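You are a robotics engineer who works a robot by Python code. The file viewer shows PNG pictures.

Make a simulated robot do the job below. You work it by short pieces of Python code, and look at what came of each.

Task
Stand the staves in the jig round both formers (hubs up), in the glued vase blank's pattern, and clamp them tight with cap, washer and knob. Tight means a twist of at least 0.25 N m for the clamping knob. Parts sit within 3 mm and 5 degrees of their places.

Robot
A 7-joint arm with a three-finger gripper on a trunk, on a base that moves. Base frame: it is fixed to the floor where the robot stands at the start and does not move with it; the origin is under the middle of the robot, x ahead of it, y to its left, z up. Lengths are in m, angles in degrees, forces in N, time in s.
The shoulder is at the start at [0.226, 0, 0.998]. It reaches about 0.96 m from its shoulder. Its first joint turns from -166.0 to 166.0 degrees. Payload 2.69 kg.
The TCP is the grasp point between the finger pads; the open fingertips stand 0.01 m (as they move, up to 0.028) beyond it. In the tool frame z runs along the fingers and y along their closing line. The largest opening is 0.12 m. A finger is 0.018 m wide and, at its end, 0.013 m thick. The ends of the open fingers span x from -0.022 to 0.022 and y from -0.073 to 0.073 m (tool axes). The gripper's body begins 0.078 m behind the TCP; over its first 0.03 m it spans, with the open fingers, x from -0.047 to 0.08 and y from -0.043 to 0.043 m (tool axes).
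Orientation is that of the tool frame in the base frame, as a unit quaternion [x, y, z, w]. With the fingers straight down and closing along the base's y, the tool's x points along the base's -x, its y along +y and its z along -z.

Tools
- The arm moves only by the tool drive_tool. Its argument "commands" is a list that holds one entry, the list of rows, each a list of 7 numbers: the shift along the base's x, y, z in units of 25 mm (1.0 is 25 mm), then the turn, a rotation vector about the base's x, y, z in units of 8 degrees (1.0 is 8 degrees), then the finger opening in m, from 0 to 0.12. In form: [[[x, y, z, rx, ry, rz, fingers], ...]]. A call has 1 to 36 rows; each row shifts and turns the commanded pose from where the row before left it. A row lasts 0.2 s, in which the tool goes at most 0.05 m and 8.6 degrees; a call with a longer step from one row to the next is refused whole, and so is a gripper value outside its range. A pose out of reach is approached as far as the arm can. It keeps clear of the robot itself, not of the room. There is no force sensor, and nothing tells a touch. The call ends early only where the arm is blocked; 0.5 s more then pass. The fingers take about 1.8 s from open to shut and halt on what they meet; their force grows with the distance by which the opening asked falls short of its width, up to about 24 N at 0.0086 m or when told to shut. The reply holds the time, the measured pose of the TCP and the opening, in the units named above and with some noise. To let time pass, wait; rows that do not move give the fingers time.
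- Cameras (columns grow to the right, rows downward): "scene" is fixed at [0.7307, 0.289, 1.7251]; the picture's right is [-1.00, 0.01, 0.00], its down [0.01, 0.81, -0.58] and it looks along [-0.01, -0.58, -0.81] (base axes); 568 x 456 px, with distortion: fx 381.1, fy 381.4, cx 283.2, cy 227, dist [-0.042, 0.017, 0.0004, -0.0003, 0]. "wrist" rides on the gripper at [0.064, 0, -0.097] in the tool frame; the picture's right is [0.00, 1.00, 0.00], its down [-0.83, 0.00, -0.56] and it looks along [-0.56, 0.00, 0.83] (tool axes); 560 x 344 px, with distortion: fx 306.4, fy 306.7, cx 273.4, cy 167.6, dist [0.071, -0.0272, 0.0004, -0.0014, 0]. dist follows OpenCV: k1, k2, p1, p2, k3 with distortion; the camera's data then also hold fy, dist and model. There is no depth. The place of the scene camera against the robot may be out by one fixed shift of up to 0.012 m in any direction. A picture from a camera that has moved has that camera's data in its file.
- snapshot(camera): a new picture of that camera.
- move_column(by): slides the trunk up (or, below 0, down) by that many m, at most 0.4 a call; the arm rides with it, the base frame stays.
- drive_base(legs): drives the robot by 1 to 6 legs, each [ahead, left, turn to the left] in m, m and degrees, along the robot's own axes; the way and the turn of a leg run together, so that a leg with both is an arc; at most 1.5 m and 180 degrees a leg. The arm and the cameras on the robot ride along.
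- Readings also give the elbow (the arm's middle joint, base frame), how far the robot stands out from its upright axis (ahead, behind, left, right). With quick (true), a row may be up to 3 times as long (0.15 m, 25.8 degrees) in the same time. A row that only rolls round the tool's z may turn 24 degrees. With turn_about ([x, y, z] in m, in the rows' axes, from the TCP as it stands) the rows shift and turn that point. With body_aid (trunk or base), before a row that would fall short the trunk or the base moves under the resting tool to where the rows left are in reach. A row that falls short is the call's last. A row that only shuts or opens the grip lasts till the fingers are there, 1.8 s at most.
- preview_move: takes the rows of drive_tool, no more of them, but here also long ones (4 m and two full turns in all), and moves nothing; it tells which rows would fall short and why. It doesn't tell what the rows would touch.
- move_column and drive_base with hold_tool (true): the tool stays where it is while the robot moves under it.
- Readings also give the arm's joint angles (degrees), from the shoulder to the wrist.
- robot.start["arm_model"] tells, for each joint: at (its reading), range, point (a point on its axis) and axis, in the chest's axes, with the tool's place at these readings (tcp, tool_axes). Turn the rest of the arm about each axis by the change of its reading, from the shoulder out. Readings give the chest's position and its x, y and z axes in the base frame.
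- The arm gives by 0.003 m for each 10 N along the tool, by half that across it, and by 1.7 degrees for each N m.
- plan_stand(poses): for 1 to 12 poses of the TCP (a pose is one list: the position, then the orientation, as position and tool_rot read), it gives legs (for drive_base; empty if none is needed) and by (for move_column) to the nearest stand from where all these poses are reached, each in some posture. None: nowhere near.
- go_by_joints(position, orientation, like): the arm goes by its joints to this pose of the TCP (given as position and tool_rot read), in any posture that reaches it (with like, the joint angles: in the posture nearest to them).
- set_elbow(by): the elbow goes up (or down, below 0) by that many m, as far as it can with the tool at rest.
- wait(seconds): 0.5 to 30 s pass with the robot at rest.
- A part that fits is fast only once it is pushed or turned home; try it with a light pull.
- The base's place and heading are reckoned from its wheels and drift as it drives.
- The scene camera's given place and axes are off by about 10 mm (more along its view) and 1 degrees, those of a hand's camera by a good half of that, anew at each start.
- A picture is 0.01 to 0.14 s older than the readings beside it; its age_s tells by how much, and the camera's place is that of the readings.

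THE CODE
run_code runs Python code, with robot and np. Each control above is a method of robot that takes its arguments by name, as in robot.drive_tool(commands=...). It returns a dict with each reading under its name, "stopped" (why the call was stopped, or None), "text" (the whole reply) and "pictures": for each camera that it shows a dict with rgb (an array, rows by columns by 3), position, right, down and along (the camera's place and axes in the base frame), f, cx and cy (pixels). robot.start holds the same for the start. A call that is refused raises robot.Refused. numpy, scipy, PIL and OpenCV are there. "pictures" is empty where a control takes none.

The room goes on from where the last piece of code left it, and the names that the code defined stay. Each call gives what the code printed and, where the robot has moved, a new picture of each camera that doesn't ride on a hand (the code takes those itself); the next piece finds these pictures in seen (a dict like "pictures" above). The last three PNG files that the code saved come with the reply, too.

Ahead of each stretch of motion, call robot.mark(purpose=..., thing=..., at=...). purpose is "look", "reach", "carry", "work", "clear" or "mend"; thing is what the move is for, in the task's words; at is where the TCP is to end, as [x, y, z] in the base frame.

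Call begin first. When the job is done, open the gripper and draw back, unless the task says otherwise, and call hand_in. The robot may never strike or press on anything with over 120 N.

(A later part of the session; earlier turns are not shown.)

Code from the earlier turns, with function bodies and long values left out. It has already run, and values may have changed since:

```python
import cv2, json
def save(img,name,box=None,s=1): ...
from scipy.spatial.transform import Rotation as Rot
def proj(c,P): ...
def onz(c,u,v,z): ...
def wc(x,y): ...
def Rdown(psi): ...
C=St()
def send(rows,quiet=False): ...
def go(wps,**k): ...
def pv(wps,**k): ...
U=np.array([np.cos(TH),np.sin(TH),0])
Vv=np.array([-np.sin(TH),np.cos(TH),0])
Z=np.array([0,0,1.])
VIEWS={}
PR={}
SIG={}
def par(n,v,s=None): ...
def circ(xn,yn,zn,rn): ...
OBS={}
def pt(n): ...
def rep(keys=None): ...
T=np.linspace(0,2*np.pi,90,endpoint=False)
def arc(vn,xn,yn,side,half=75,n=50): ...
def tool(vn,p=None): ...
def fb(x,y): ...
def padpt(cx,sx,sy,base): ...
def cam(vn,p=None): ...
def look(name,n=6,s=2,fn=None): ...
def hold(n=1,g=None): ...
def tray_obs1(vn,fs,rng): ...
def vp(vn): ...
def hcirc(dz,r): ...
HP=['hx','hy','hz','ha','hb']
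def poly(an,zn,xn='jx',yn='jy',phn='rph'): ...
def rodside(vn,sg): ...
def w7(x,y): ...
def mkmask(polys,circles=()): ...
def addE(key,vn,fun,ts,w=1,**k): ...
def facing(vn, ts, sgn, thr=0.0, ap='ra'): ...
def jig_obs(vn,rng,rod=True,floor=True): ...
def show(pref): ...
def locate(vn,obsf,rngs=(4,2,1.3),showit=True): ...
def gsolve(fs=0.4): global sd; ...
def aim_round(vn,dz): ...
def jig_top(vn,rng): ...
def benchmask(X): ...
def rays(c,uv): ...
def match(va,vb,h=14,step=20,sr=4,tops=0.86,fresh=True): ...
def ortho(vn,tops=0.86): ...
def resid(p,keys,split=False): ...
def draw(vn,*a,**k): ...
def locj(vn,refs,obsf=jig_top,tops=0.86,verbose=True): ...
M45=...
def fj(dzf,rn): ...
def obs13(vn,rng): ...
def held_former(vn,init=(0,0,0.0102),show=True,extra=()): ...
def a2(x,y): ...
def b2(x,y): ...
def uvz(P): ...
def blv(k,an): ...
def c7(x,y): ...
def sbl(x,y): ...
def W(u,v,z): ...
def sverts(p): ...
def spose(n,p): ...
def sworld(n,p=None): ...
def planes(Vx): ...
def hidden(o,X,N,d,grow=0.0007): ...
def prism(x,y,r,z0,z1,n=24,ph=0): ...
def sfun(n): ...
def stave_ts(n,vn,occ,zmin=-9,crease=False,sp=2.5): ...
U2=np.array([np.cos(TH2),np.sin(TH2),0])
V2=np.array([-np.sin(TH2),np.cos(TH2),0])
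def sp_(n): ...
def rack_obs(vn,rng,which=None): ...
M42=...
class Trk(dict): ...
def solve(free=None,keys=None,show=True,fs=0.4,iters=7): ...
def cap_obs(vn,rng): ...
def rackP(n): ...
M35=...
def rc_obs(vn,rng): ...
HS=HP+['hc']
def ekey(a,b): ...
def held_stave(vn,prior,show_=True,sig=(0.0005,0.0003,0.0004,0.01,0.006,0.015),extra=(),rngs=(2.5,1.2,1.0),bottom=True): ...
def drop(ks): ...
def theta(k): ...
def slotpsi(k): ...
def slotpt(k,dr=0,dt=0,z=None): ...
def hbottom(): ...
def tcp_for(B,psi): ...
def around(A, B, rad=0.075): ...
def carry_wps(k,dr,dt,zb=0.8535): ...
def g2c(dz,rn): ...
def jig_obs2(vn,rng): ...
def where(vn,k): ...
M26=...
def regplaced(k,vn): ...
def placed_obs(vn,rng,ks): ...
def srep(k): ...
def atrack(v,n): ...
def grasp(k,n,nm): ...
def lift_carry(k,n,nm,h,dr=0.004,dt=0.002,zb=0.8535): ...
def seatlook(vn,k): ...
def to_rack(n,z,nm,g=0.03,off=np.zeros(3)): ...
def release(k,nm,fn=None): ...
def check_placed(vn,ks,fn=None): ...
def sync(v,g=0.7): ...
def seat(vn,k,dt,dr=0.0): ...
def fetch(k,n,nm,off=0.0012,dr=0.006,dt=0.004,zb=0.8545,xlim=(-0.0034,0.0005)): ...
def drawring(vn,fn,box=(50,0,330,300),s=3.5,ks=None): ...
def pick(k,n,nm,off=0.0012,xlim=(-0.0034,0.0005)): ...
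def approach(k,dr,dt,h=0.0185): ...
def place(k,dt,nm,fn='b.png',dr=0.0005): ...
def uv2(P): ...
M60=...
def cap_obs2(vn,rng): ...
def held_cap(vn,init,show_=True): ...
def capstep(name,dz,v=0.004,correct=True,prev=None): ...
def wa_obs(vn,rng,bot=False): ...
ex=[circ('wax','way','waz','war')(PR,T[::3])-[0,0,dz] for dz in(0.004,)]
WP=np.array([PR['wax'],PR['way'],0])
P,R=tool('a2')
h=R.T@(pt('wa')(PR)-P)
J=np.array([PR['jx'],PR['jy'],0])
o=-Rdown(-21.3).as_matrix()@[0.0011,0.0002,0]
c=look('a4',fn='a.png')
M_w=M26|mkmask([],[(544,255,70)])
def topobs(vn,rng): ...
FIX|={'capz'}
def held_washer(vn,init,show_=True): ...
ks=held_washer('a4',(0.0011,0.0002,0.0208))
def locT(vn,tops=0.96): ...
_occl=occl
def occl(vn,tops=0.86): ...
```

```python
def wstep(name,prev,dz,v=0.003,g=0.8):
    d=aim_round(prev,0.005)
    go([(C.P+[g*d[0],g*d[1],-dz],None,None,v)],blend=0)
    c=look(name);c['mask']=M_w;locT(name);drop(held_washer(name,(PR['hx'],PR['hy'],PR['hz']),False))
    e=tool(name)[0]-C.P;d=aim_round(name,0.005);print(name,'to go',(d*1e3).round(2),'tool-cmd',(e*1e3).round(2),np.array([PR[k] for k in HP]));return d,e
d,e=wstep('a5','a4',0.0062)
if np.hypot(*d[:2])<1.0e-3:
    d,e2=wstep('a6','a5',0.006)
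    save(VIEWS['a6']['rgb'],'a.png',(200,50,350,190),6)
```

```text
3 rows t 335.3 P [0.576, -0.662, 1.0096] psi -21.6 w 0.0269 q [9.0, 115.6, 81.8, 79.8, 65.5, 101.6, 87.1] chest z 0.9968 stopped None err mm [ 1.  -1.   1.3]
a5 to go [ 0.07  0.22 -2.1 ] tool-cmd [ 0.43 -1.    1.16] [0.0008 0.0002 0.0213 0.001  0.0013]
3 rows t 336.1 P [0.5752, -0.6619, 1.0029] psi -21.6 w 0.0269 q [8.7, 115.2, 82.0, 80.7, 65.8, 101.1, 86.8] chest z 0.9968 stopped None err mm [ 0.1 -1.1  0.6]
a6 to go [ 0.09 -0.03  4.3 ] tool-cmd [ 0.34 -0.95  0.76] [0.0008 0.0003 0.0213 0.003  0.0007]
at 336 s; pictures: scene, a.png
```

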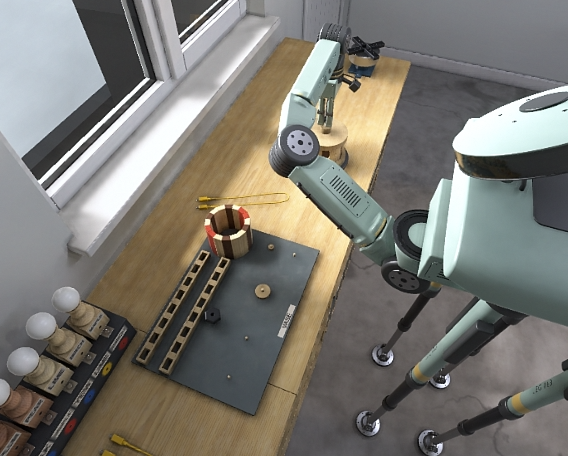

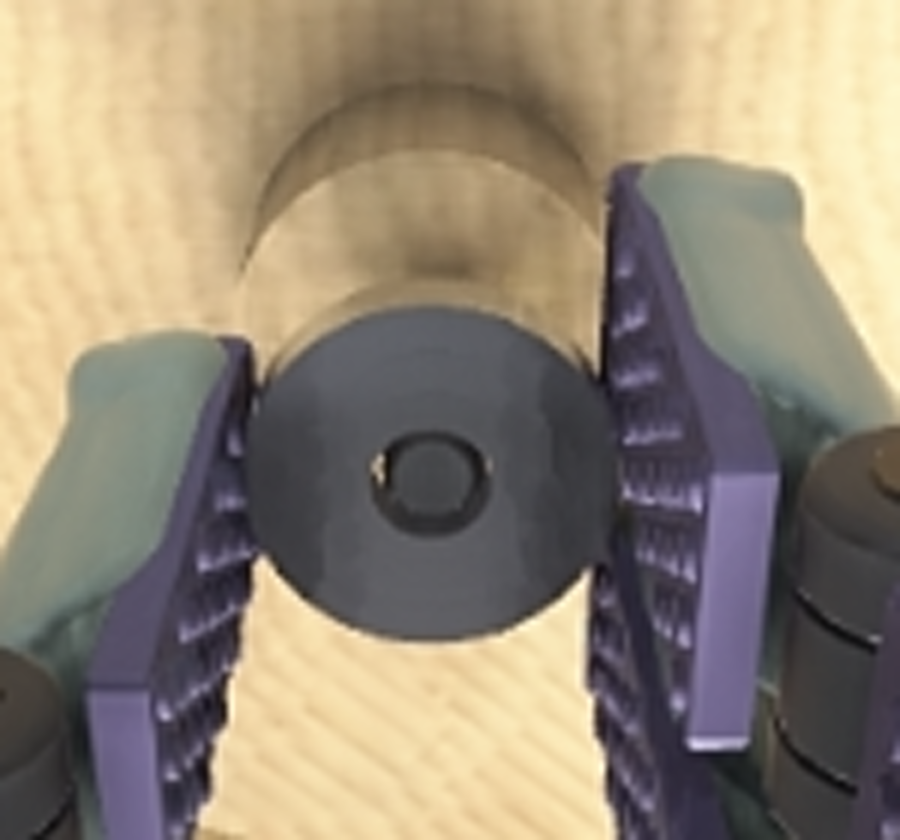

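```python
go([(C.P+[0,0,-0.0196],None,None,0.005)],blend=0)
robot.mark(purpose='clear',thing='washer',at=[PR['jx'],PR['jy'],1.03])
send(hold(1,0.044))
c=look('a7');c['mask']=M45;locT('a7');sync('a7',0.7)
par('w2z',0.9616);FIX|={'w2z'}
ex=[circ('jx','jy','w2z','war')(PR,T),circ('jx','jy','capz','chr')(PR,T)]
draw('a7','a.png',(200,50,350,190),6,ex)
save(VIEWS['w4']['rgb'],'b.png',(0,85,125,190),8)
save(VIEWS['c3']['rgb'],'c.png',(265,255,345,330),12)
```

```text
4 rows t 337.1 P [0.5759, -0.6609, 0.9876] psi -21.4 w 0.0269 q [8.3, 114.0, 82.7, 82.5, 66.8, 99.6, 86.1] chest z 0.9971 stopped None err mm [ 0.8 -0.1  4.9]
1 rows t 338.0 P [0.575, -0.6629, 0.9819] psi -21.4 w 0.0439 q [8.3, 113.8, 83.0, 82.7, 67.0, 99.3, 86.0] chest z 0.9967 stopped None err mm [-0.1 -2.1 -0.8]
at 338 s; pictures: scene, a.png, b.png, c.png
```

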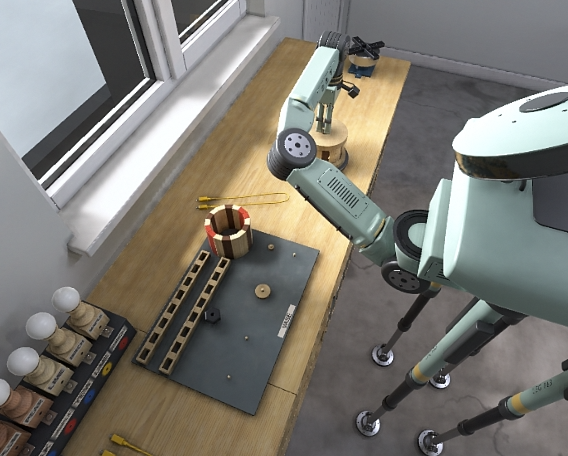

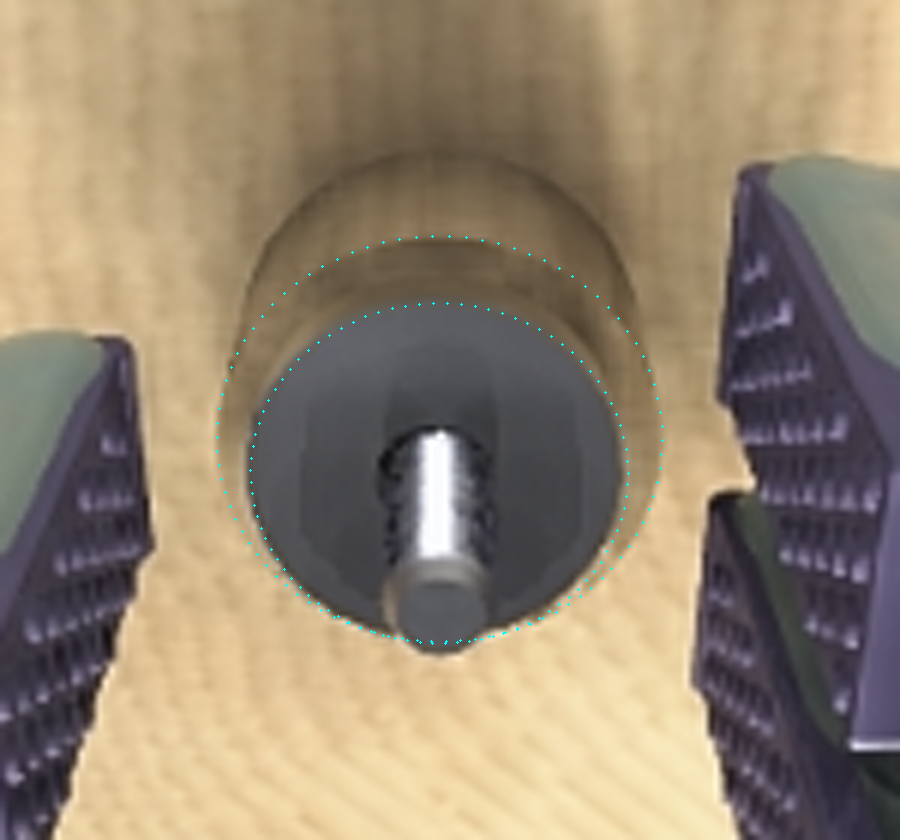

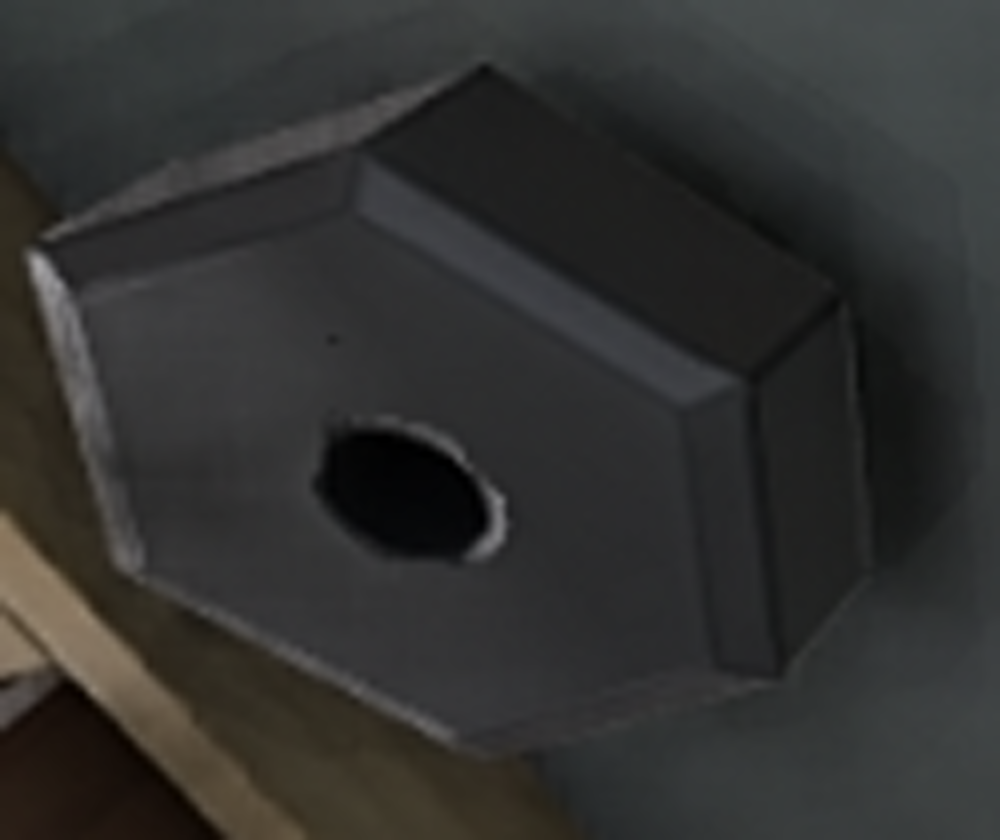

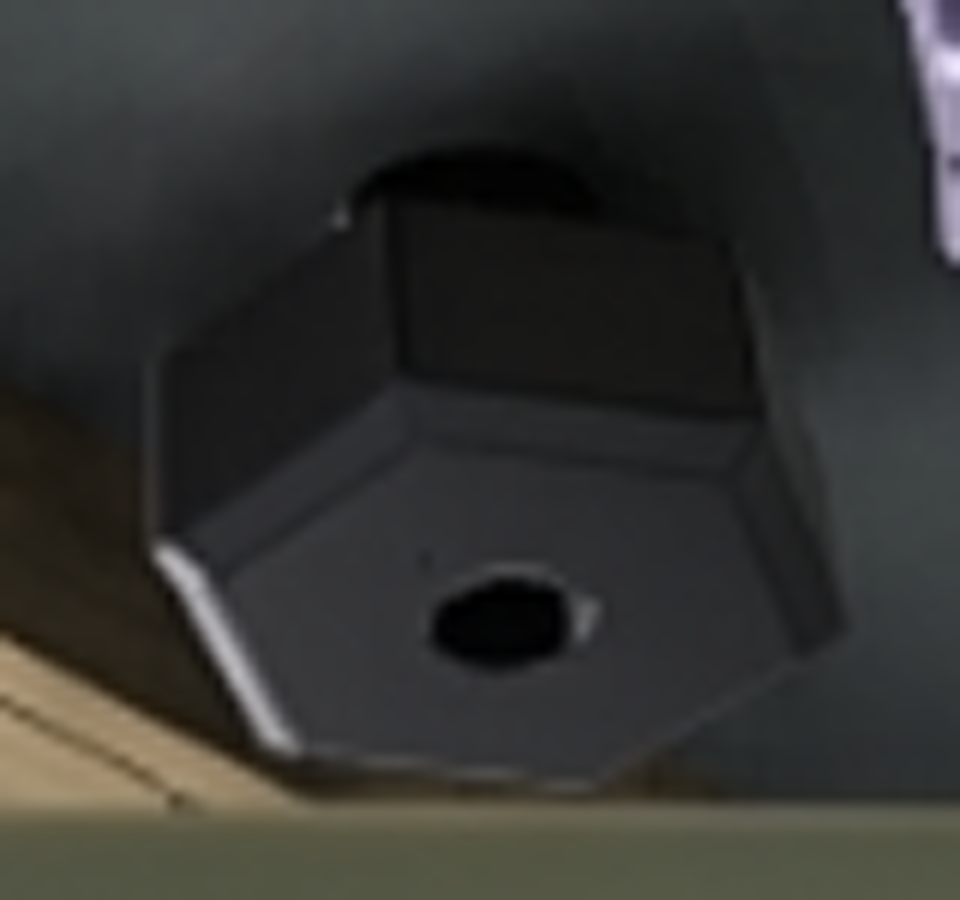

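```python
def k4(x,y): return ((x+.5)/8-.5,85+(y+.5)/8-.5)
def k3(x,y): return (265+(x+.5)/12-.5,255+(y+.5)/12-.5)
c4_=cam('w4');c3_=cam('c2')
for q in [(355,212),(683,408),(720,668),(82,298)]:
    X=onz(c4_,*k4(*q),PR['knz'])-pt('kn')(PR);print(np.hypot(*X[:2]),np.degrees(np.arctan2(X[1],X[0])))
for q in [(418,440),(728,480),(228,582)]:
    X=onz(c3_,*k3(*q),PR['knz'])-pt('kn')(PR);print(np.hypot(*X[:2]),np.degrees(np.arctan2(X[1],X[0])))
```

```text
0.01788751598425669 -140.84430802020256
0.017774042664715033 160.56192182518592
0.017736463442136707 98.85936684980382
0.01748195836919332 -82.80058170156978
0.017959936178079405 -139.44803290824117
0.0174417526106313 159.8214952702885
0.01708425000235054 -82.10154828513306
at 338 s; pictures: none, as the robot has not moved
```

```python
par('kph',np.radians(-81+30));par('kta',0.0153);par('kma',0.0174);par('kch',0.002);par('khb',0.016);par('kbr',0.011)
def hexw(an,dzn):
    def f(p,t):
        k=np.round(t);a=p['kph']+k*np.pi/3;s=(t-k)*2*np.tan(np.pi/6)*p[an];dz=0 if dzn is None else p[dzn]
        return np.c_[p['knx']+p[an]*np.cos(a)-s*np.sin(a),p['kny']+p[an]*np.sin(a)+s*np.cos(a),np.full(len(t),p['knz']-dz)]
    return f
TH6=(np.arange(6)[:,None]+np.linspace(-.38,.38,9)[None]).ravel()
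def kn_obs(vn,rng):
    c=cam(vn)['position'];a=PR['kph']+np.round(TH6)*np.pi/3;d=(c[0]-PR['knx'])*np.cos(a)+(c[1]-PR['kny'])*np.sin(a)-PR['kma'];hh=c[2]-PR['knz']
    addE('Ktop',vn,hexw('kta',None),TH6[(d>0)],rng=min(rng,1.2),thr=2,w=0.7)
    addE('Kmid',vn,hexw('kma','kch'),TH6[(d>0.01)|((d<0)&(d>-0.7*hh))],rng=min(rng,1.5),thr=3)
    addE('Kbot',vn,hexw('kma','khb'),TH6[d>0.015],rng=rng,thr=2.5)
    addE('Khole',vn,circ('knx','kny','knz','fir'),T[::5],rng=min(rng,1.5),thr=5,w=0.5)
KV=['w3','w4','w14','c1','c2','w2']
for rng in(2.5,1.5,1.2):
    for v in KV: kn_obs(v,rng)
    ks=[k for k in OBS if k[0][0]=='K'];solve(['knx','kny','knz','kph','kta','kma','kch','khb'],ks,fs=rng/3,show=rng<1.3)
print(np.degrees(PR['kph']))
ex=[circ('knx','kny','knz','kbr')(PR,T[::2])*[1,1,0]+[0,0,0.8262]]
draw('w4','b.png',(0,85,125,190),8,ex);draw('c2','c.png',(265,255,345,330),12,ex)
X=np.array([PR['knx'],PR['kny'],0]);print(X@U2,X@V2)
```

```text
knx=0.8947(0.1) kny=-0.0821(0.0) knz=0.8526(0.1) kph=-0.8848(4.4) kta=0.0153(0.1) kma=0.0180(0.0) kch=0.0019(0.1) khb=0.0145(0.1)
-50.69727181392636
0.8594242472920363 0.2620753478707209
at 338 s; pictures: b.png, c.png
```

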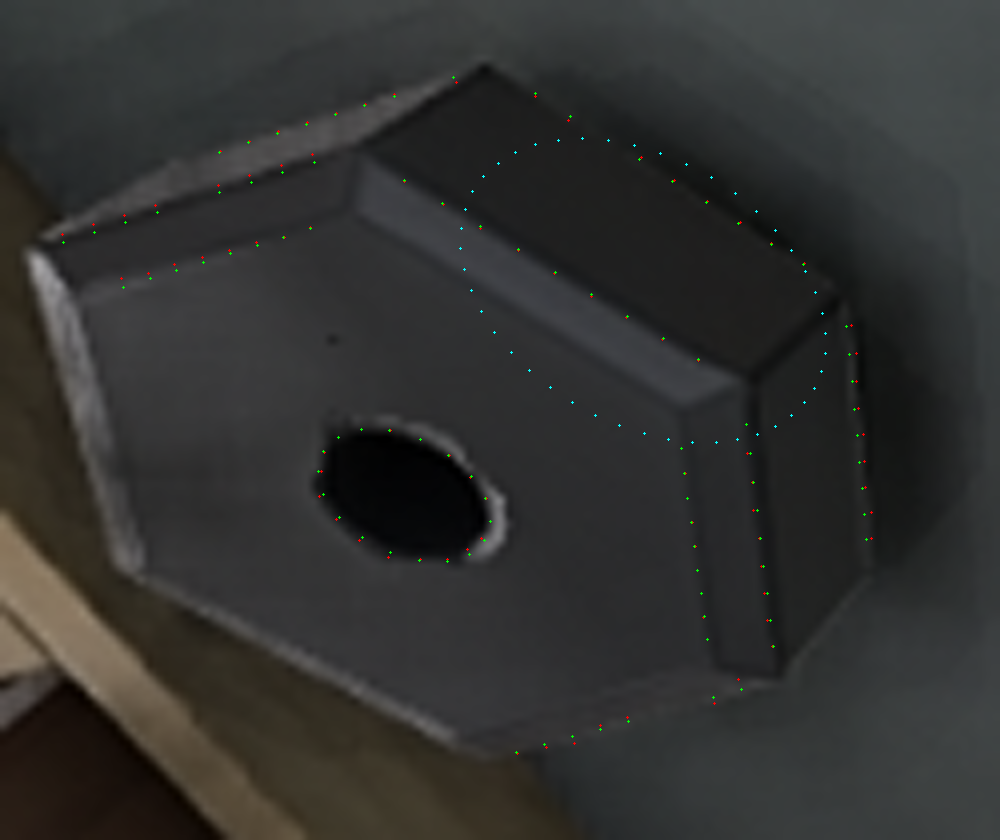

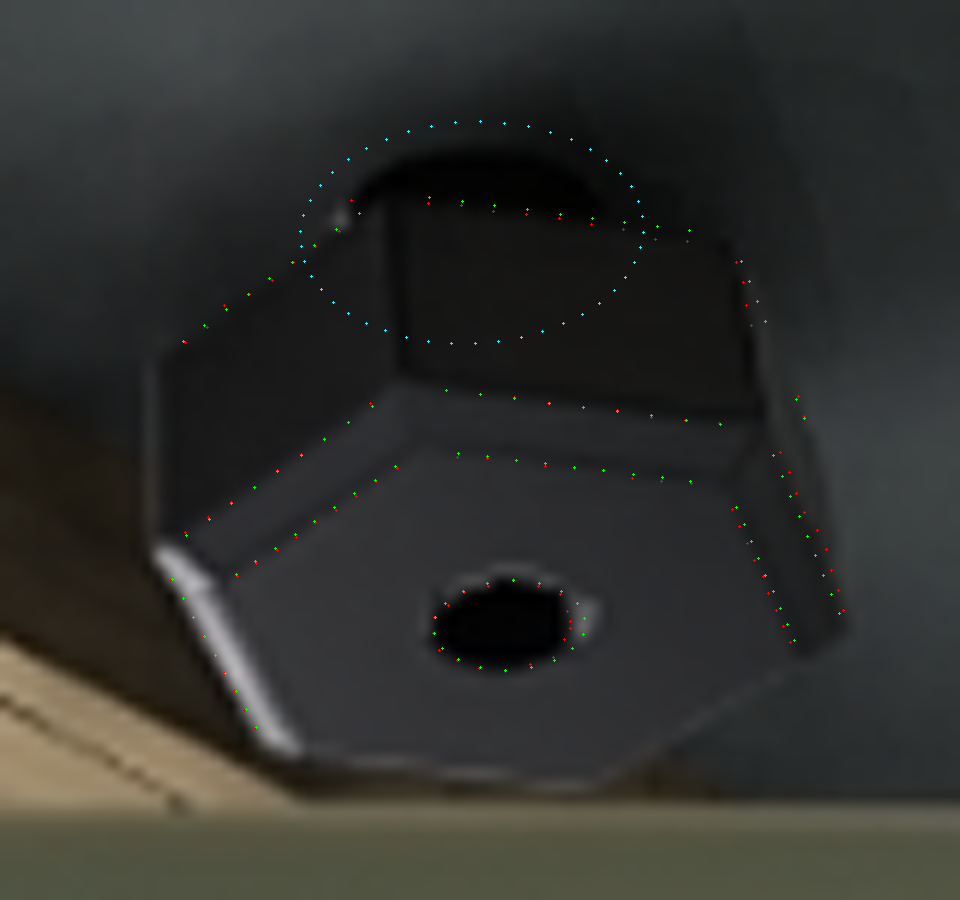

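```python
KP=np.array([PR['knx'],PR['kny'],0]);PSK=np.degrees(PR['kph'])-90+300
print(PSK)
robot.mark(purpose='reach',thing='knob',at=[KP[0],KP[1],0.8666])
w_=[(np.r_[C.P[:2],1.035],None,0.05,0.02),(KP+[0,0,1.0],PSK,0.056),(KP+[0,0,0.905],PSK,0.056,0.012)]
pv(w_,blend=0.012)
go(w_,blend=0.012)
c=look('k1',fn='a.png');c['mask']=M60
locate('k1',kn_obs,(3,1.5,1.2));P,R=tool('k1');print(R.T@(pt('kn')(PR)-P),P-C.P);draw('k1','b.png',(220,60,330,160),8)
```

```text
159.30272818607364
34
every row is in reach
34 rows t 345.1 P [0.8953, -0.0814, 0.904] psi 159.4 w 0.0562 q [-83.5, 106.2, 80.8, 105.9, 71.6, 94.1, -24.8] chest z 0.9964 stopped None err mm [ 0.6  0.7 -1. ]
k1.x=-0.0004(0.1) k1.y=-0.0008(0.1) k1.z=0.0001(0.3) k1.a=-0.0006(1.5) k1.b=0.0002(1.5) k1.c=0.0001(1.5)
('Ktop', 'k1') 10 med 0.68 mad 0.68 | ('Kmid', 'k1') 53 med -0.04 mad 0.34 | ('Kbot', 'k1') 18 med -0.07 mad 0.15 | ('Khole', 'k1') 17 med -0.03 mad 0.14 | 
[ 0.0003 -0.0004  0.0514] [-0.0003  0.     -0.001 ]
at 345 s; pictures: scene, a.png, b.png
```

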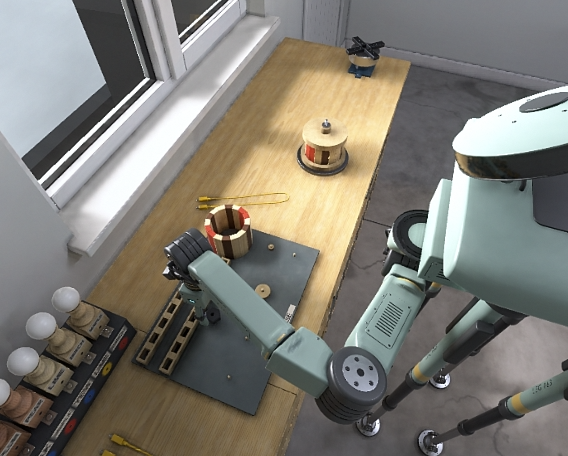

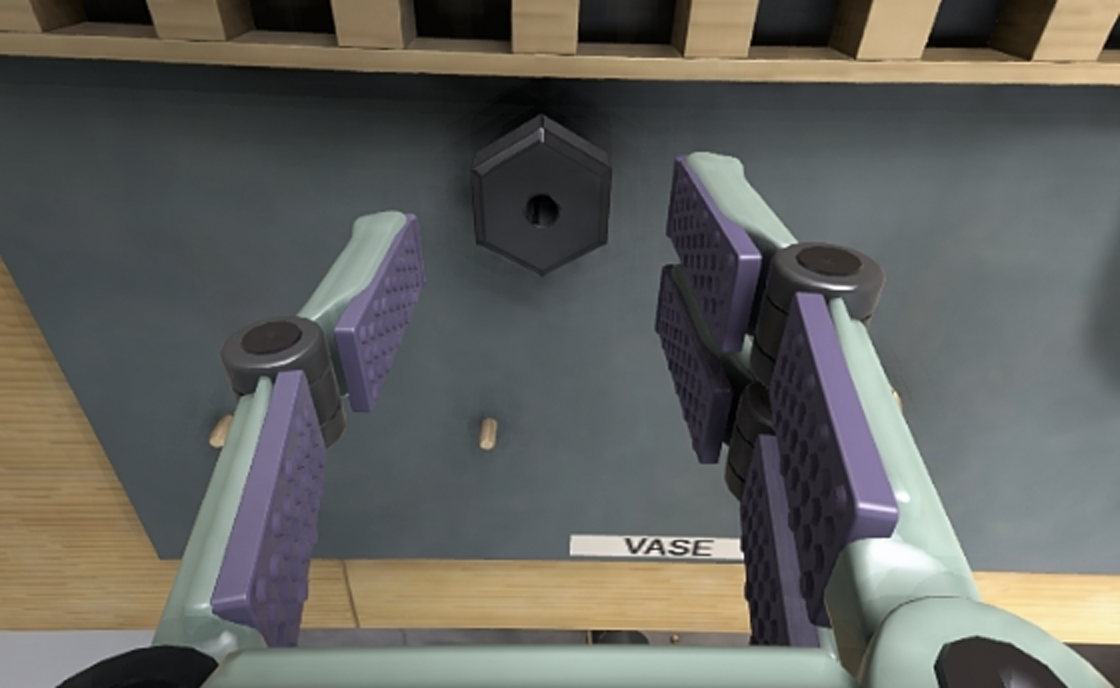

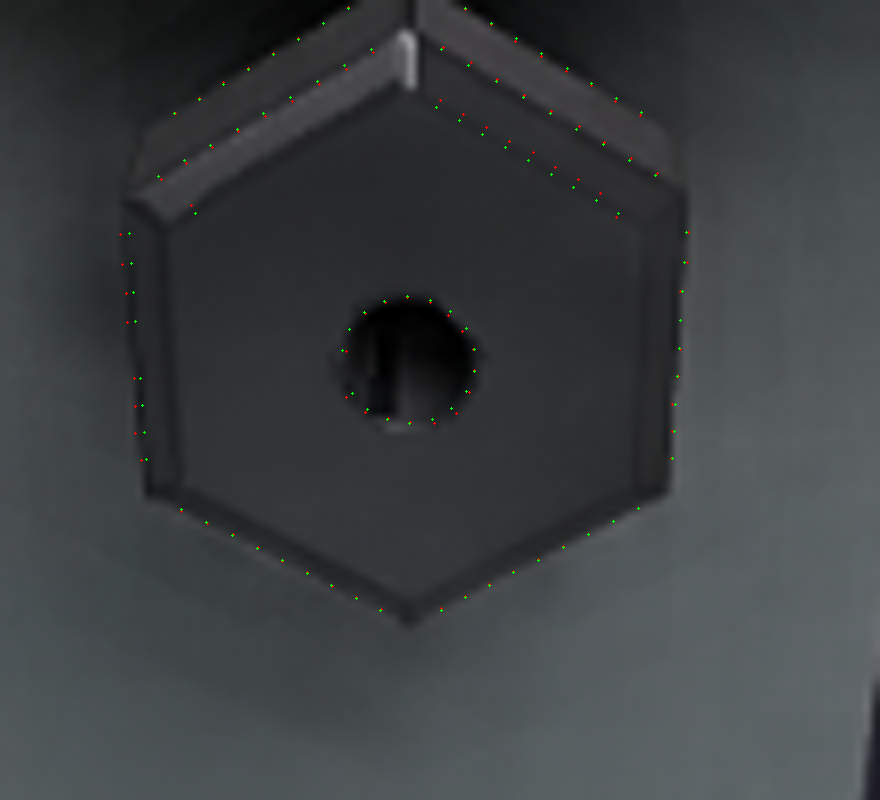

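```python
sync('k1',0.6)
go([(KP+[0,0,0.8666],PSK,0.048,0.007)],blend=0)
c=look('k2');c['mask']=M45
locate('k2',kn_obs,(3,1.5,1.2),False);P,R=tool('k2');h=R.T@(pt('kn')(PR)-P);print('knob in tool',h,P-C.P)
if abs(h[0])>0.0008 or abs(h[1])>0.0015:
    go([(C.P+0.8*(R@[h[0],h[1],0]),None,None,0.003)],blend=0);drop([q for q in OBS if q[1]=='k2'])
    c=look('k2');c['mask']=M45
    locate('k2',kn_obs,(3,1.5,1.2),False);P,R=tool('k2');h=R.T@(pt('kn')(PR)-P);print('knob in tool',h,P-C.P)
sync('k2',0.5)
assert np.abs(h[:2]).max()<0.0016 and 0.012<h[2]<0.016
robot.mark(purpose='carry',thing='knob',at=[PR['jx'],PR['jy'],1.01])
send(hold(1,0.02))
c=look('k3');save(c['rgb'],'a.png',(180,60,380,230),5)
```

```text
6 rows t 347.2 P [0.8942, -0.0813, 0.8669] psi 159.5 w 0.0480 q [-83.7, 103.7, 84.2, 108.0, 74.9, 91.2, -25.5] chest z 0.9964 stopped None err mm [-0.5  0.8  0.3]
knob in tool [0.0008 0.0006 0.0146] [-0.0005  0.0009  0.0006]
1 rows t 347.7 P [0.8936, -0.0822, 0.8678] psi 159.5 w 0.0484 q [-83.6, 103.8, 84.2, 108.0, 74.9, 91.2, -25.7] chest z 0.9964 stopped None err mm [-1.6  0.6  1.2]
knob in tool [ 0.0004 -0.0002  0.0148] [-0.0008  0.0006  0.0008]
1 rows t 348.7 P [0.8936, -0.0822, 0.8678] psi 159.5 w 0.0366 q [-83.6, 103.8, 84.2, 108.0, 74.9, 91.2, -25.7] chest z 0.9964 stopped None err mm [-1.2  0.2  0.8]
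at 349 s; pictures: scene, a.png
```

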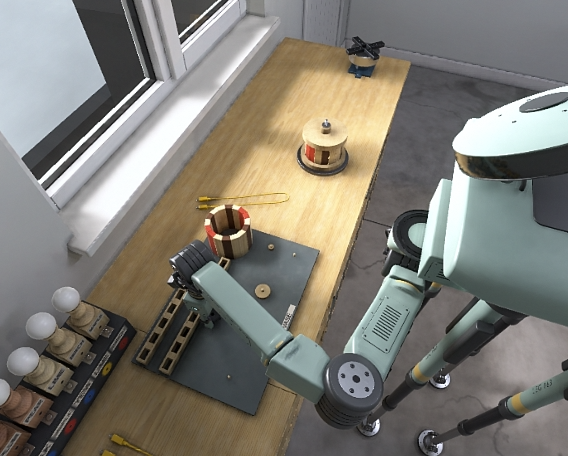

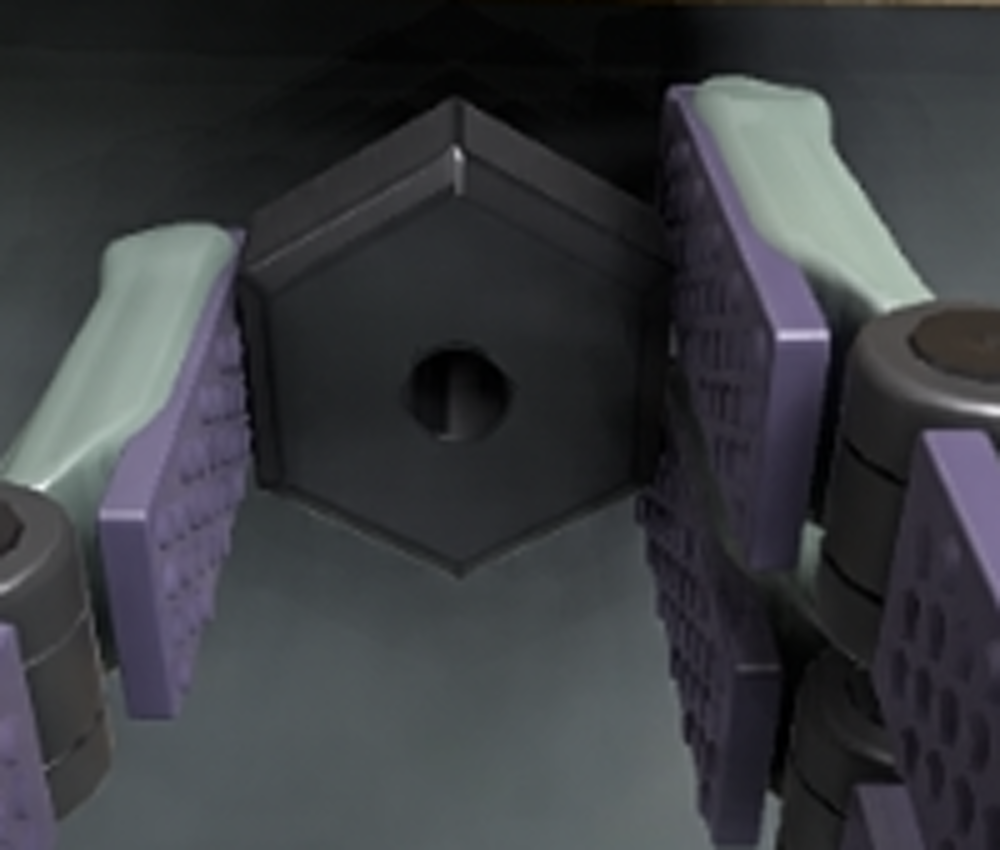

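```python
PS0=228.
J=np.array([PR['jx'],PR['jy'],0]);o=-Rdown(PS0).as_matrix()@[0.0004,0.0001,0]
go([(C.P+[0,0,0.03],None,None,0.012),(np.r_[C.P[:2],0.985],None,None,0.03),(J+0.10*Vv+0.02*U+1.052*Z,PS0-6,None),(J+o+1.052*Z,PS0,None,0.025),(J+o+1.030*Z,None,None,0.006)],blend=0.02)
c=look('k4',fn='a.png')
M_k=M35|mkmask([[(455,155),(632,155),(632,355),(455,355)]]);c['mask']=M_k
def hexh(an,dzn):
    def f(p,t):
        k=np.round(t);a=np.pi/2+p['hc']+k*np.pi/3;s=(t-k)*2*np.tan(np.pi/6)*p[an];dz=0 if dzn is None else p[dzn]
        X=np.c_[p[an]*np.cos(a)-s*np.sin(a),p[an]*np.sin(a)+s*np.cos(a),np.full(len(t),dz)]
        return X@Rot.from_rotvec([p['ha'],p['hb'],0]).as_matrix().T+[p['hx'],p['hy'],p['hz']]
    return f
def held_knob(vn,init,show_=True,sz=0.0005,sc=0.05,rngs=(3,1.5,1.0),extra=()):
    v=vn+'T';VIEWS[v]['mask']=None
    for k,x in zip(HS,list(init)): par(k,x);SIG.pop(k,None)
    SIG['ha']=(0,0.01);SIG['hb']=(0,0.01);SIG['hz']=(init[2],sz);SIG['hc']=(init[5],sc)
    s=np.linspace(-.36,.36,12);near=np.r_[4+s,5+s];far=np.r_[1+s,2+s]
    for rng in rngs:
        addE('Hhole',v,hcirc(0,'fir'),T[::4],rng=min(rng,1.5),thr=4,w=0.5)
        addE('Hfar',v,hexh('kma','kch'),far,rng=rng,thr=5)
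        addE('Hbot',v,hexh('kma','khb'),near,rng=rng,thr=5)
        addE('Hmid',v,hexh('kma','kch'),near,rng=min(rng,1.5),thr=3,w=0.6)
        ks=[k for k in OBS if k[1]==v and k[0][0]=='H'];solve(HS+list(extra),ks,show=show_ and rng==rngs[-1],fs=rng/3)
    if show_: rep(ks)
    return ks
FIX|={'kph','kta','kma','kch','khb','kbr'}
drop(held_knob('k3',(0.0004,0,0.0148,0,0,0)))
ks=held_knob('k4',(0.0004,0,0.0148,0,0,0));draw('k4T','b.png',(200,40,350,190),6);drop(ks)
def locK(vn,refs,rng=(3,1.3)):
    for it,rg in enumerate(rng):
        n=[match(a,vn,tops=0.96,fresh=(i==0)) for i,a in enumerate(refs)]
        ks=[k for k in OBS if k[1]==vn];solve(vp(vn),ks,show=False,fs=1.0 if it==0 else 0.4)
    drop(ks);FIX.update(vp(vn));return n
print(locK('k4',['w9','w8','w1','p15a','p0a','p14a','p13a']));print('to go',aim_round('k4',0.0262),'tool-cmd',tool('k4')[0]-C.P)
ex=[circ('jx','jy','w2z','war')(PR,T),circ('jx','jy','capz','chr')(PR,T),circ('jx','jy','capz','cdr')(PR,T)-[0,0,0.02]]
draw('k4','c.png',(130,0,410,200),4,ex)
```

```text
30 rows t 355.2 P [0.5756, -0.6629, 1.0305] psi -132.2 w 0.0366 q [9.5, 120.9, 85.6, 77.1, 60.4, 100.3, -159.3] chest z 0.9970 stopped None err mm [ 1.2 -1.4  0.5]
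hx=0.0004(0.1) hy=0.0002(0.1) hz=0.0148(0.2) ha=0.0070(7.4) hb=0.0087(6.1) hc=0.0021(7.7)
('Hhole', 'k3T') 21 med 0.12 mad 0.19 | ('Hfar', 'k3T') 24 med -0.01 mad 0.11 | ('Hbot', 'k3T') 24 med -0.02 mad 0.08 | ('Hmid', 'k3T') 23 med 0.07 mad 0.15 | 
hx=0.0006(0.1) hy=-0.0001(0.1) hz=0.0143(0.2) ha=-0.0046(7.5) hb=-0.0015(6.1) hc=-0.0065(8.2)
('Hhole', 'k4T') 21 med 0.20 mad 0.28 | ('Hfar', 'k4T') 24 med -0.03 mad 0.10 | ('Hbot', 'k4T') 24 med -0.01 mad 0.27 | ('Hmid', 'k4T') 24 med -0.14 mad 0.34 | 
[35, 39, 12, 83, 12, 19, 11]
to go [-0.0009  0.0016 -0.0087] tool-cmd [ 0.0009 -0.0017  0.0002]
at 355 s; pictures: scene, a.png, b.png, c.png
```

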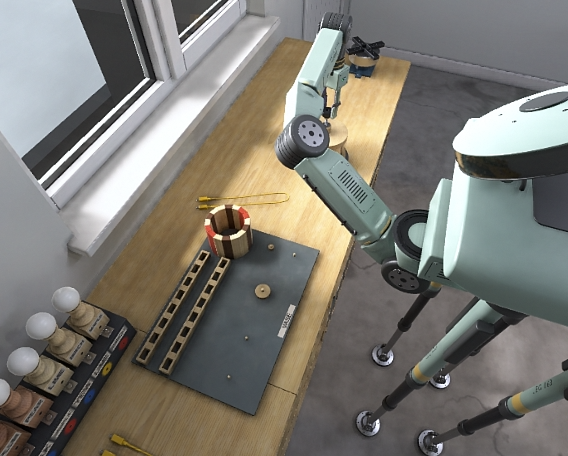

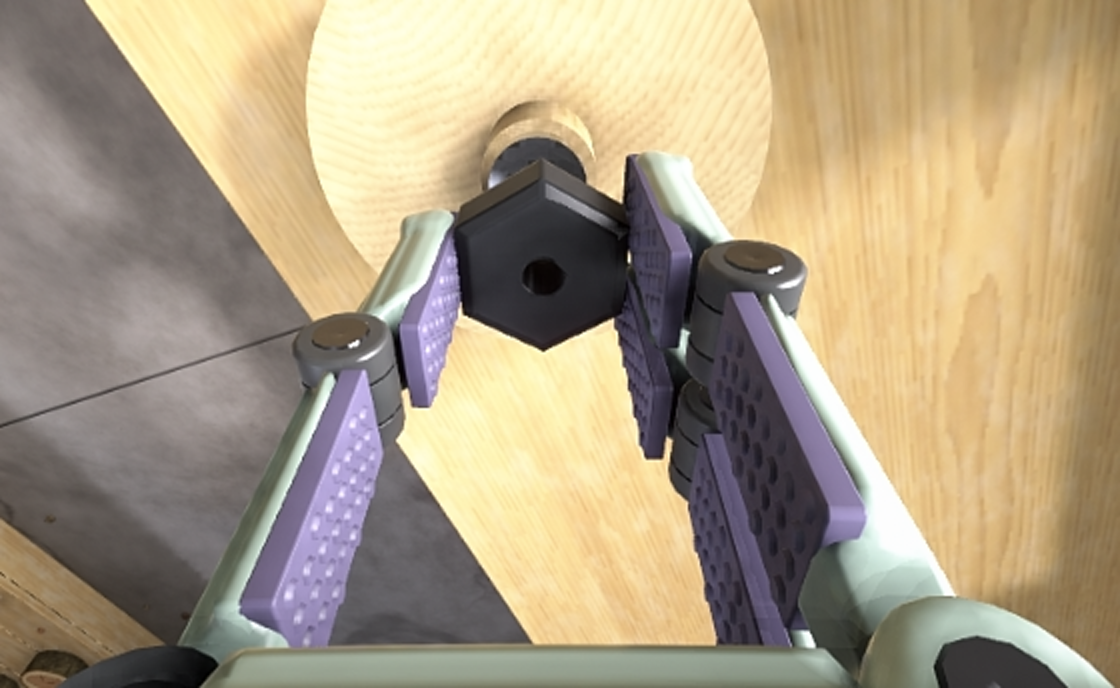

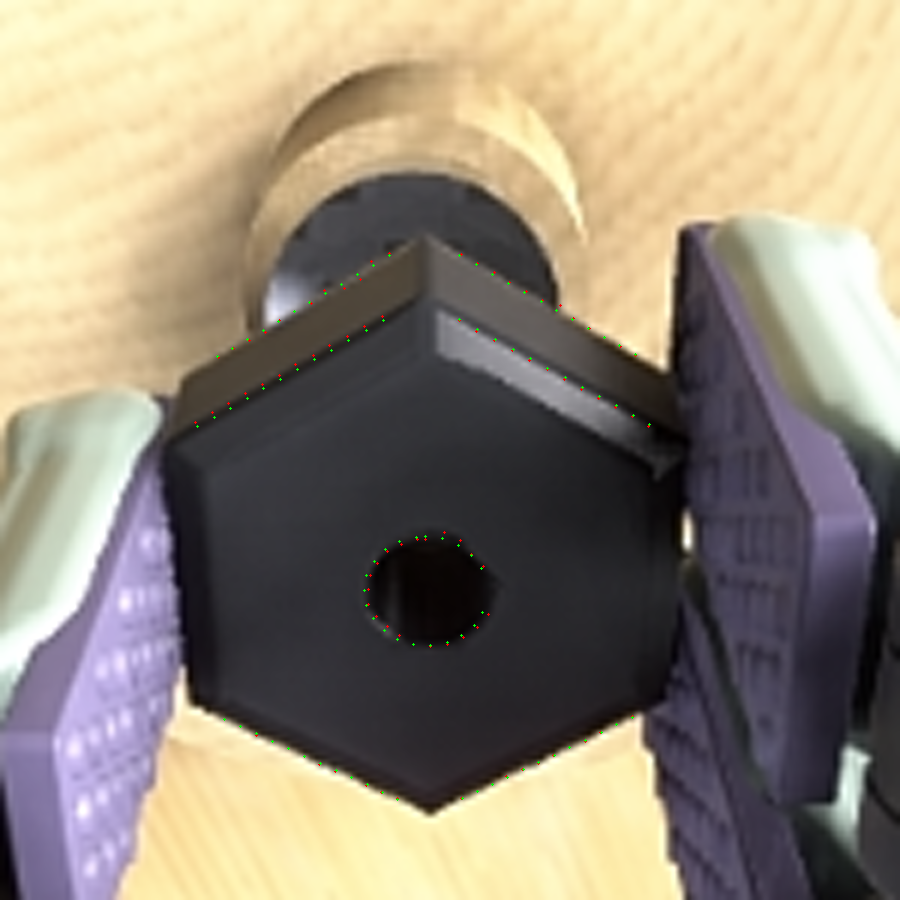

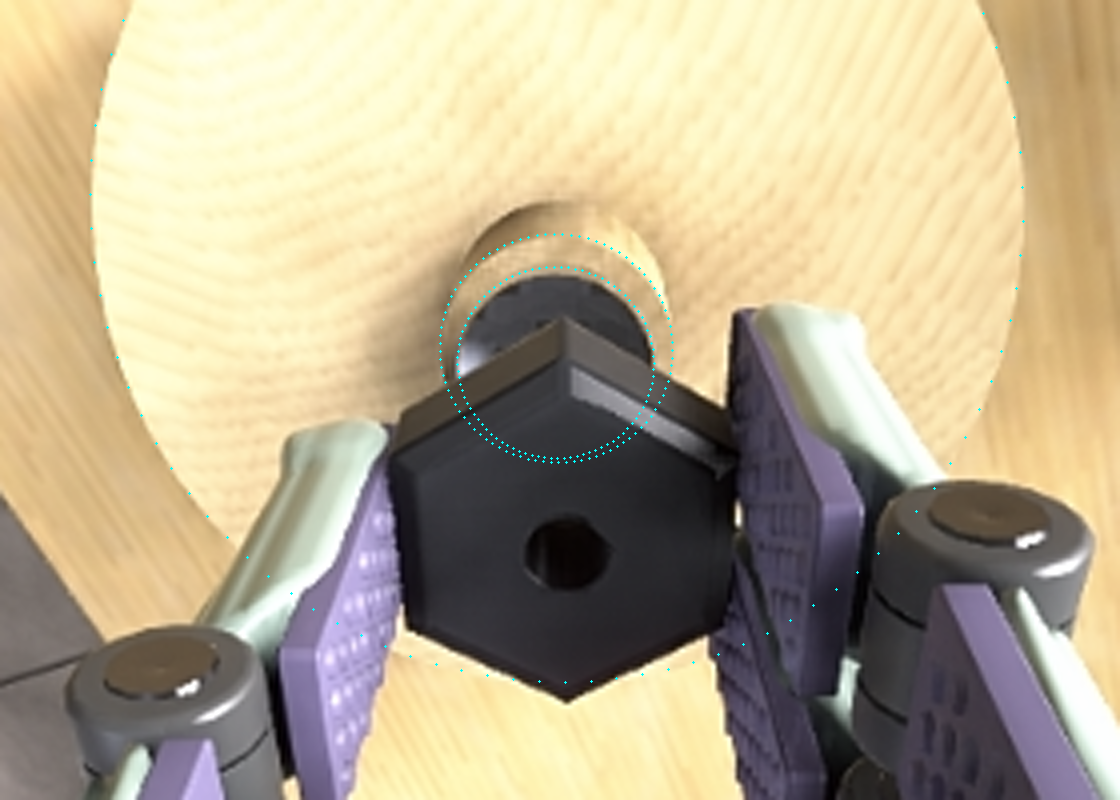

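```python
KREF=['w9','w8','k4','p15a','p14a']
def kfit(name,refs=None,**k):
    c=look(name);c['mask']=M_k;n=locK(name,refs or KREF);drop(held_knob(name,[PR[q] for q in HP[:3]]+[0,0,PR['hc']],False,**k))
    tl=(PR['ha'],PR['hb']);PR['ha']*=0.3;PR['hb']*=0.3
    e=tool(name)[0]-C.P;d=aim_round(name,0.0262);P,R=tool(name)
    print(name,'to go',(d*1e3).round(2),'tool-cmd',(e*1e3).round(2),'held mm',(np.array([PR[q] for q in HP[:3]])*1e3).round(2),'tilt',np.degrees(tl).round(1),'hc %.1f'%np.degrees(PR['hc']),'psi err %.2f'%((np.degrees(np.arctan2(-R[0,1],R[1,1]))-C.psi+180)%360-180),'gap to washer %.2f'%((0.9811-d[2]-0.9616)*1e3),sum(n));return d,e
PR['ha']=PR['hb']=0;d=aim_round('k4',0.0262)
go([(C.P+[0.85*d[0],0.85*d[1],-0.0066],None,None,0.003)],blend=0)
d,e=kfit('k5')
if np.hypot(*d[:2])<1.0e-3:
    go([(C.P+[0.8*d[0],0.8*d[1],d[2]-0.004],None,None,0.0025)],blend=0)
    d,e=kfit('k6')
```

```text
3 rows t 356.1 P [0.5746, -0.6621, 1.0234] psi -132.2 w 0.0366 q [9.0, 120.5, 85.8, 78.6, 60.5, 99.4, -159.9] chest z 0.9970 stopped None err mm [ 0.9 -1.9  0. ]
k5 to go [ 0.09 -0.59 -1.39] tool-cmd [ 0.52 -1.11 -0.76] held mm [ 0.81 -0.13 13.96] tilt [-0.4 -0. ] hc -0.5 psi err -0.37 gap to washer 20.89 270
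3 rows t 357.1 P [0.5753, -0.66, 1.0189] psi -132.2 w 0.0366 q [8.8, 120.2, 86.0, 79.1, 60.7, 98.9, -160.1] chest z 0.9970 stopped None err mm [1.5 0.7 0.9]
k6 to go [ 0.32 -0.16  3.09] tool-cmd [ 0.21 -1.09  0.04] held mm [ 0.85 -0.14 13.85] tilt [-0.4  0. ] hc -0.4 psi err -0.36 gap to washer 16.41 266
at 357 s; pictures: scene
```

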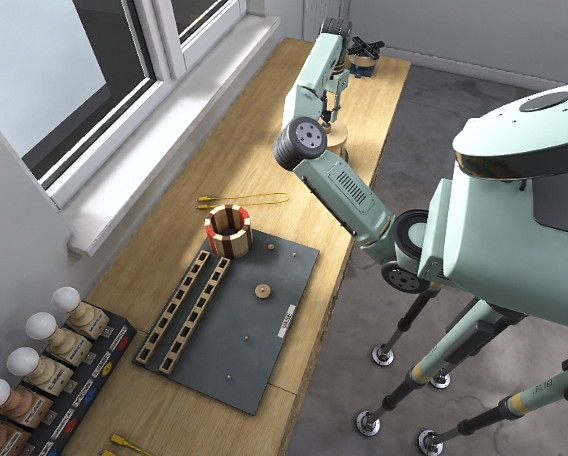

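```python
go([(C.P+[0.0002,-0.0001,-0.004],None,None,0.002)],blend=0)
d,e=kfit('k7')
save(VIEWS['k7']['rgb'],'a.png',(200,40,350,190),6)
```

```text
3 rows t 357.9 P [0.5738, -0.6624, 1.0149] psi -132.2 w 0.0366 q [8.7, 119.9, 86.2, 79.6, 60.9, 98.5, -160.3] chest z 0.9970 stopped None err mm [-0.2 -1.6  0.9]
k7 to go [ 0.4  -0.14  7.3 ] tool-cmd [-0.07 -1.01 -0.17] held mm [ 0.84 -0.13 13.85] tilt [-0.4  0. ] hc -0.4 psi err -0.35 gap to washer 12.20 259
at 358 s; pictures: scene, a.png
```

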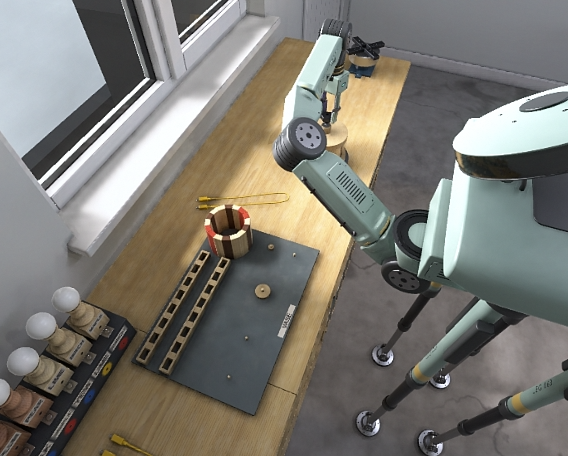

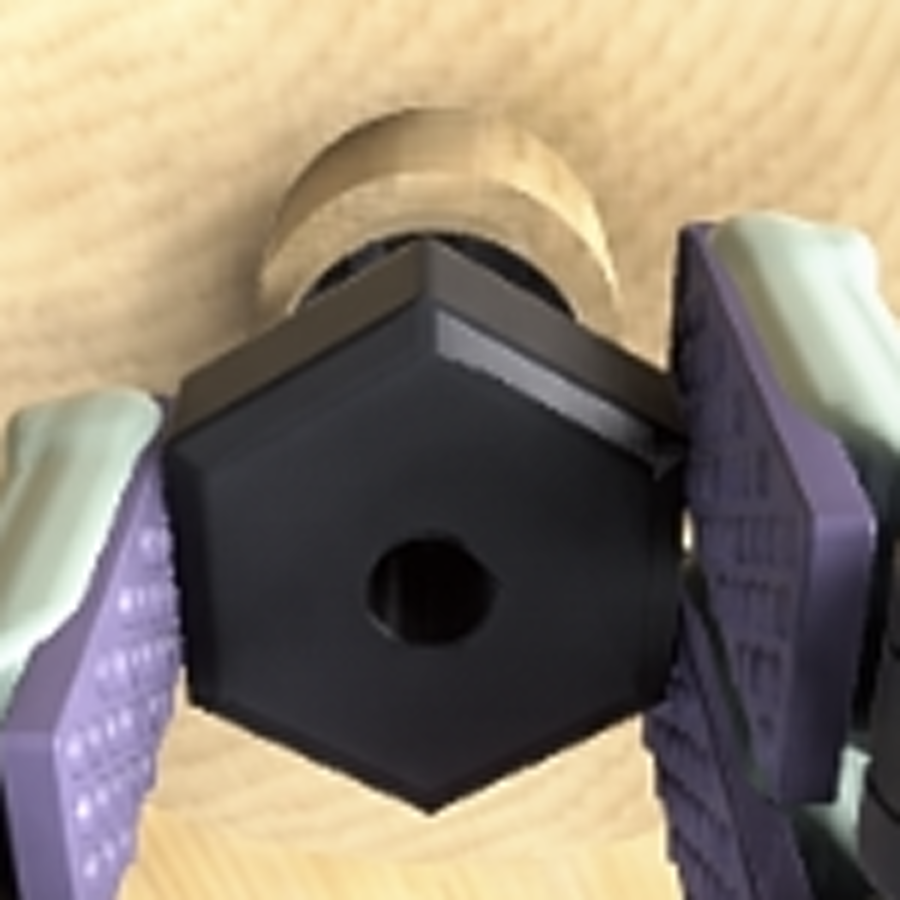

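```python
go([(C.P+[0.0002,-0.0001,-0.0055],None,None,0.002)],blend=0)
d,e=kfit('k8')
if e[2]<0.001:
    go([(C.P+[0.5*d[0],0.5*d[1],-0.005],None,None,0.002)],blend=0)
    d,e=kfit('k9')
```

```text
3 rows t 358.8 P [0.5737, -0.6616, 1.0094] psi -132.2 w 0.0366 q [8.4, 119.7, 86.3, 80.3, 61.1, 98.0, -160.5] chest z 0.9970 stopped None err mm [-0.5 -0.7  0.9]
k8 to go [ 0.3  -0.27 12.58] tool-cmd [-0.09 -0.51  0.38] held mm [ 0.6  -0.01 14.18] tilt [-0.2  0. ] hc -0.4 psi err -0.36 gap to washer 6.92 258
3 rows t 359.6 P [0.5748, -0.6612, 1.0075] psi -132.4 w 0.0366 q [8.4, 119.5, 86.5, 80.6, 61.3, 97.6, -160.6] chest z 0.9972 stopped None err mm [ 0.5 -0.2  4. ]
k9 to go [ 0.15  0.33 14.81] tool-cmd [-0.13 -0.8   3.26] held mm [ 0.53 -0.01 14.28] tilt [-0.2 -0. ] hc -0.5 psi err -0.36 gap to washer 4.69 262
at 360 s; pictures: scene
```

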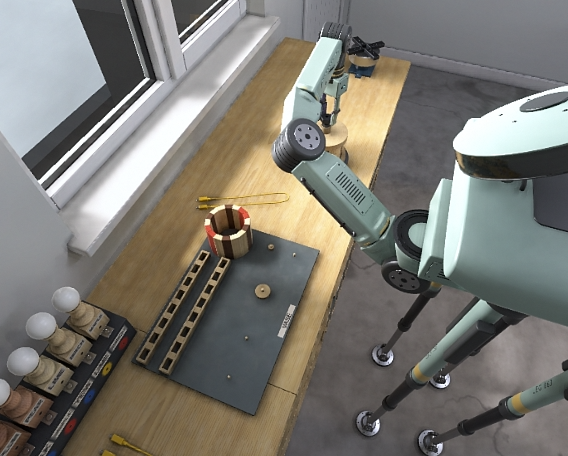

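```python
robot.mark(purpose='work',thing='knob',at=[PR['jx'],PR['jy'],1.003])
def rollrows(deg,g=None,vmax=20.):
    n=max(2,int(np.ceil(abs(deg)/vmax))+1);w=np.ones(n);w[0]=w[-1]=0.5;w=w/w.sum()*deg
    return [[0,0,0,0,0,float(x/8),C.g if g is None else g] for x in w]
P,R=tool('k9');sh=np.array([PR['jx'],PR['jy'],0])-P;sh[2]=0.0006;sh[:2]*=0.7;print(sh)
send([[*(sh/0.025).tolist(),0,0,-6/8,C.g]]+rollrows(-114))
TURN=120
def refs_near():
    cand=['p%da'%k for k in range(16)];ps=np.array([VIEWS[v]['psi'] for v in cand]);dd=np.abs((ps-C.psi+180)%360-180)
    return [cand[i] for i in np.argsort(dd)[:4]]+['w9','w8','r1']
d,e=kfit('k10',refs_near())
save(VIEWS['k10']['rgb'],'a.png',None,2)
```

```text
[0.0004 0.0004 0.0006]
8 rows t 361.6 P [0.5746, -0.6608, 1.0062] psi 108.2 w 0.0366 q [10.1, 108.7, 74.1, 80.9, 73.2, 107.6, -45.5] chest z 0.9965 stopped None err mm [-0.1 -0.2  2.1]
k10 to go [ 0.3   0.04 15.01] tool-cmd [-0.31 -0.03  2.45] held mm [ 0.52  0.02 14.28] tilt [0.1 0. ] hc 0.1 psi err 0.26 gap to washer 4.49 165
at 362 s; pictures: scene, a.png
```

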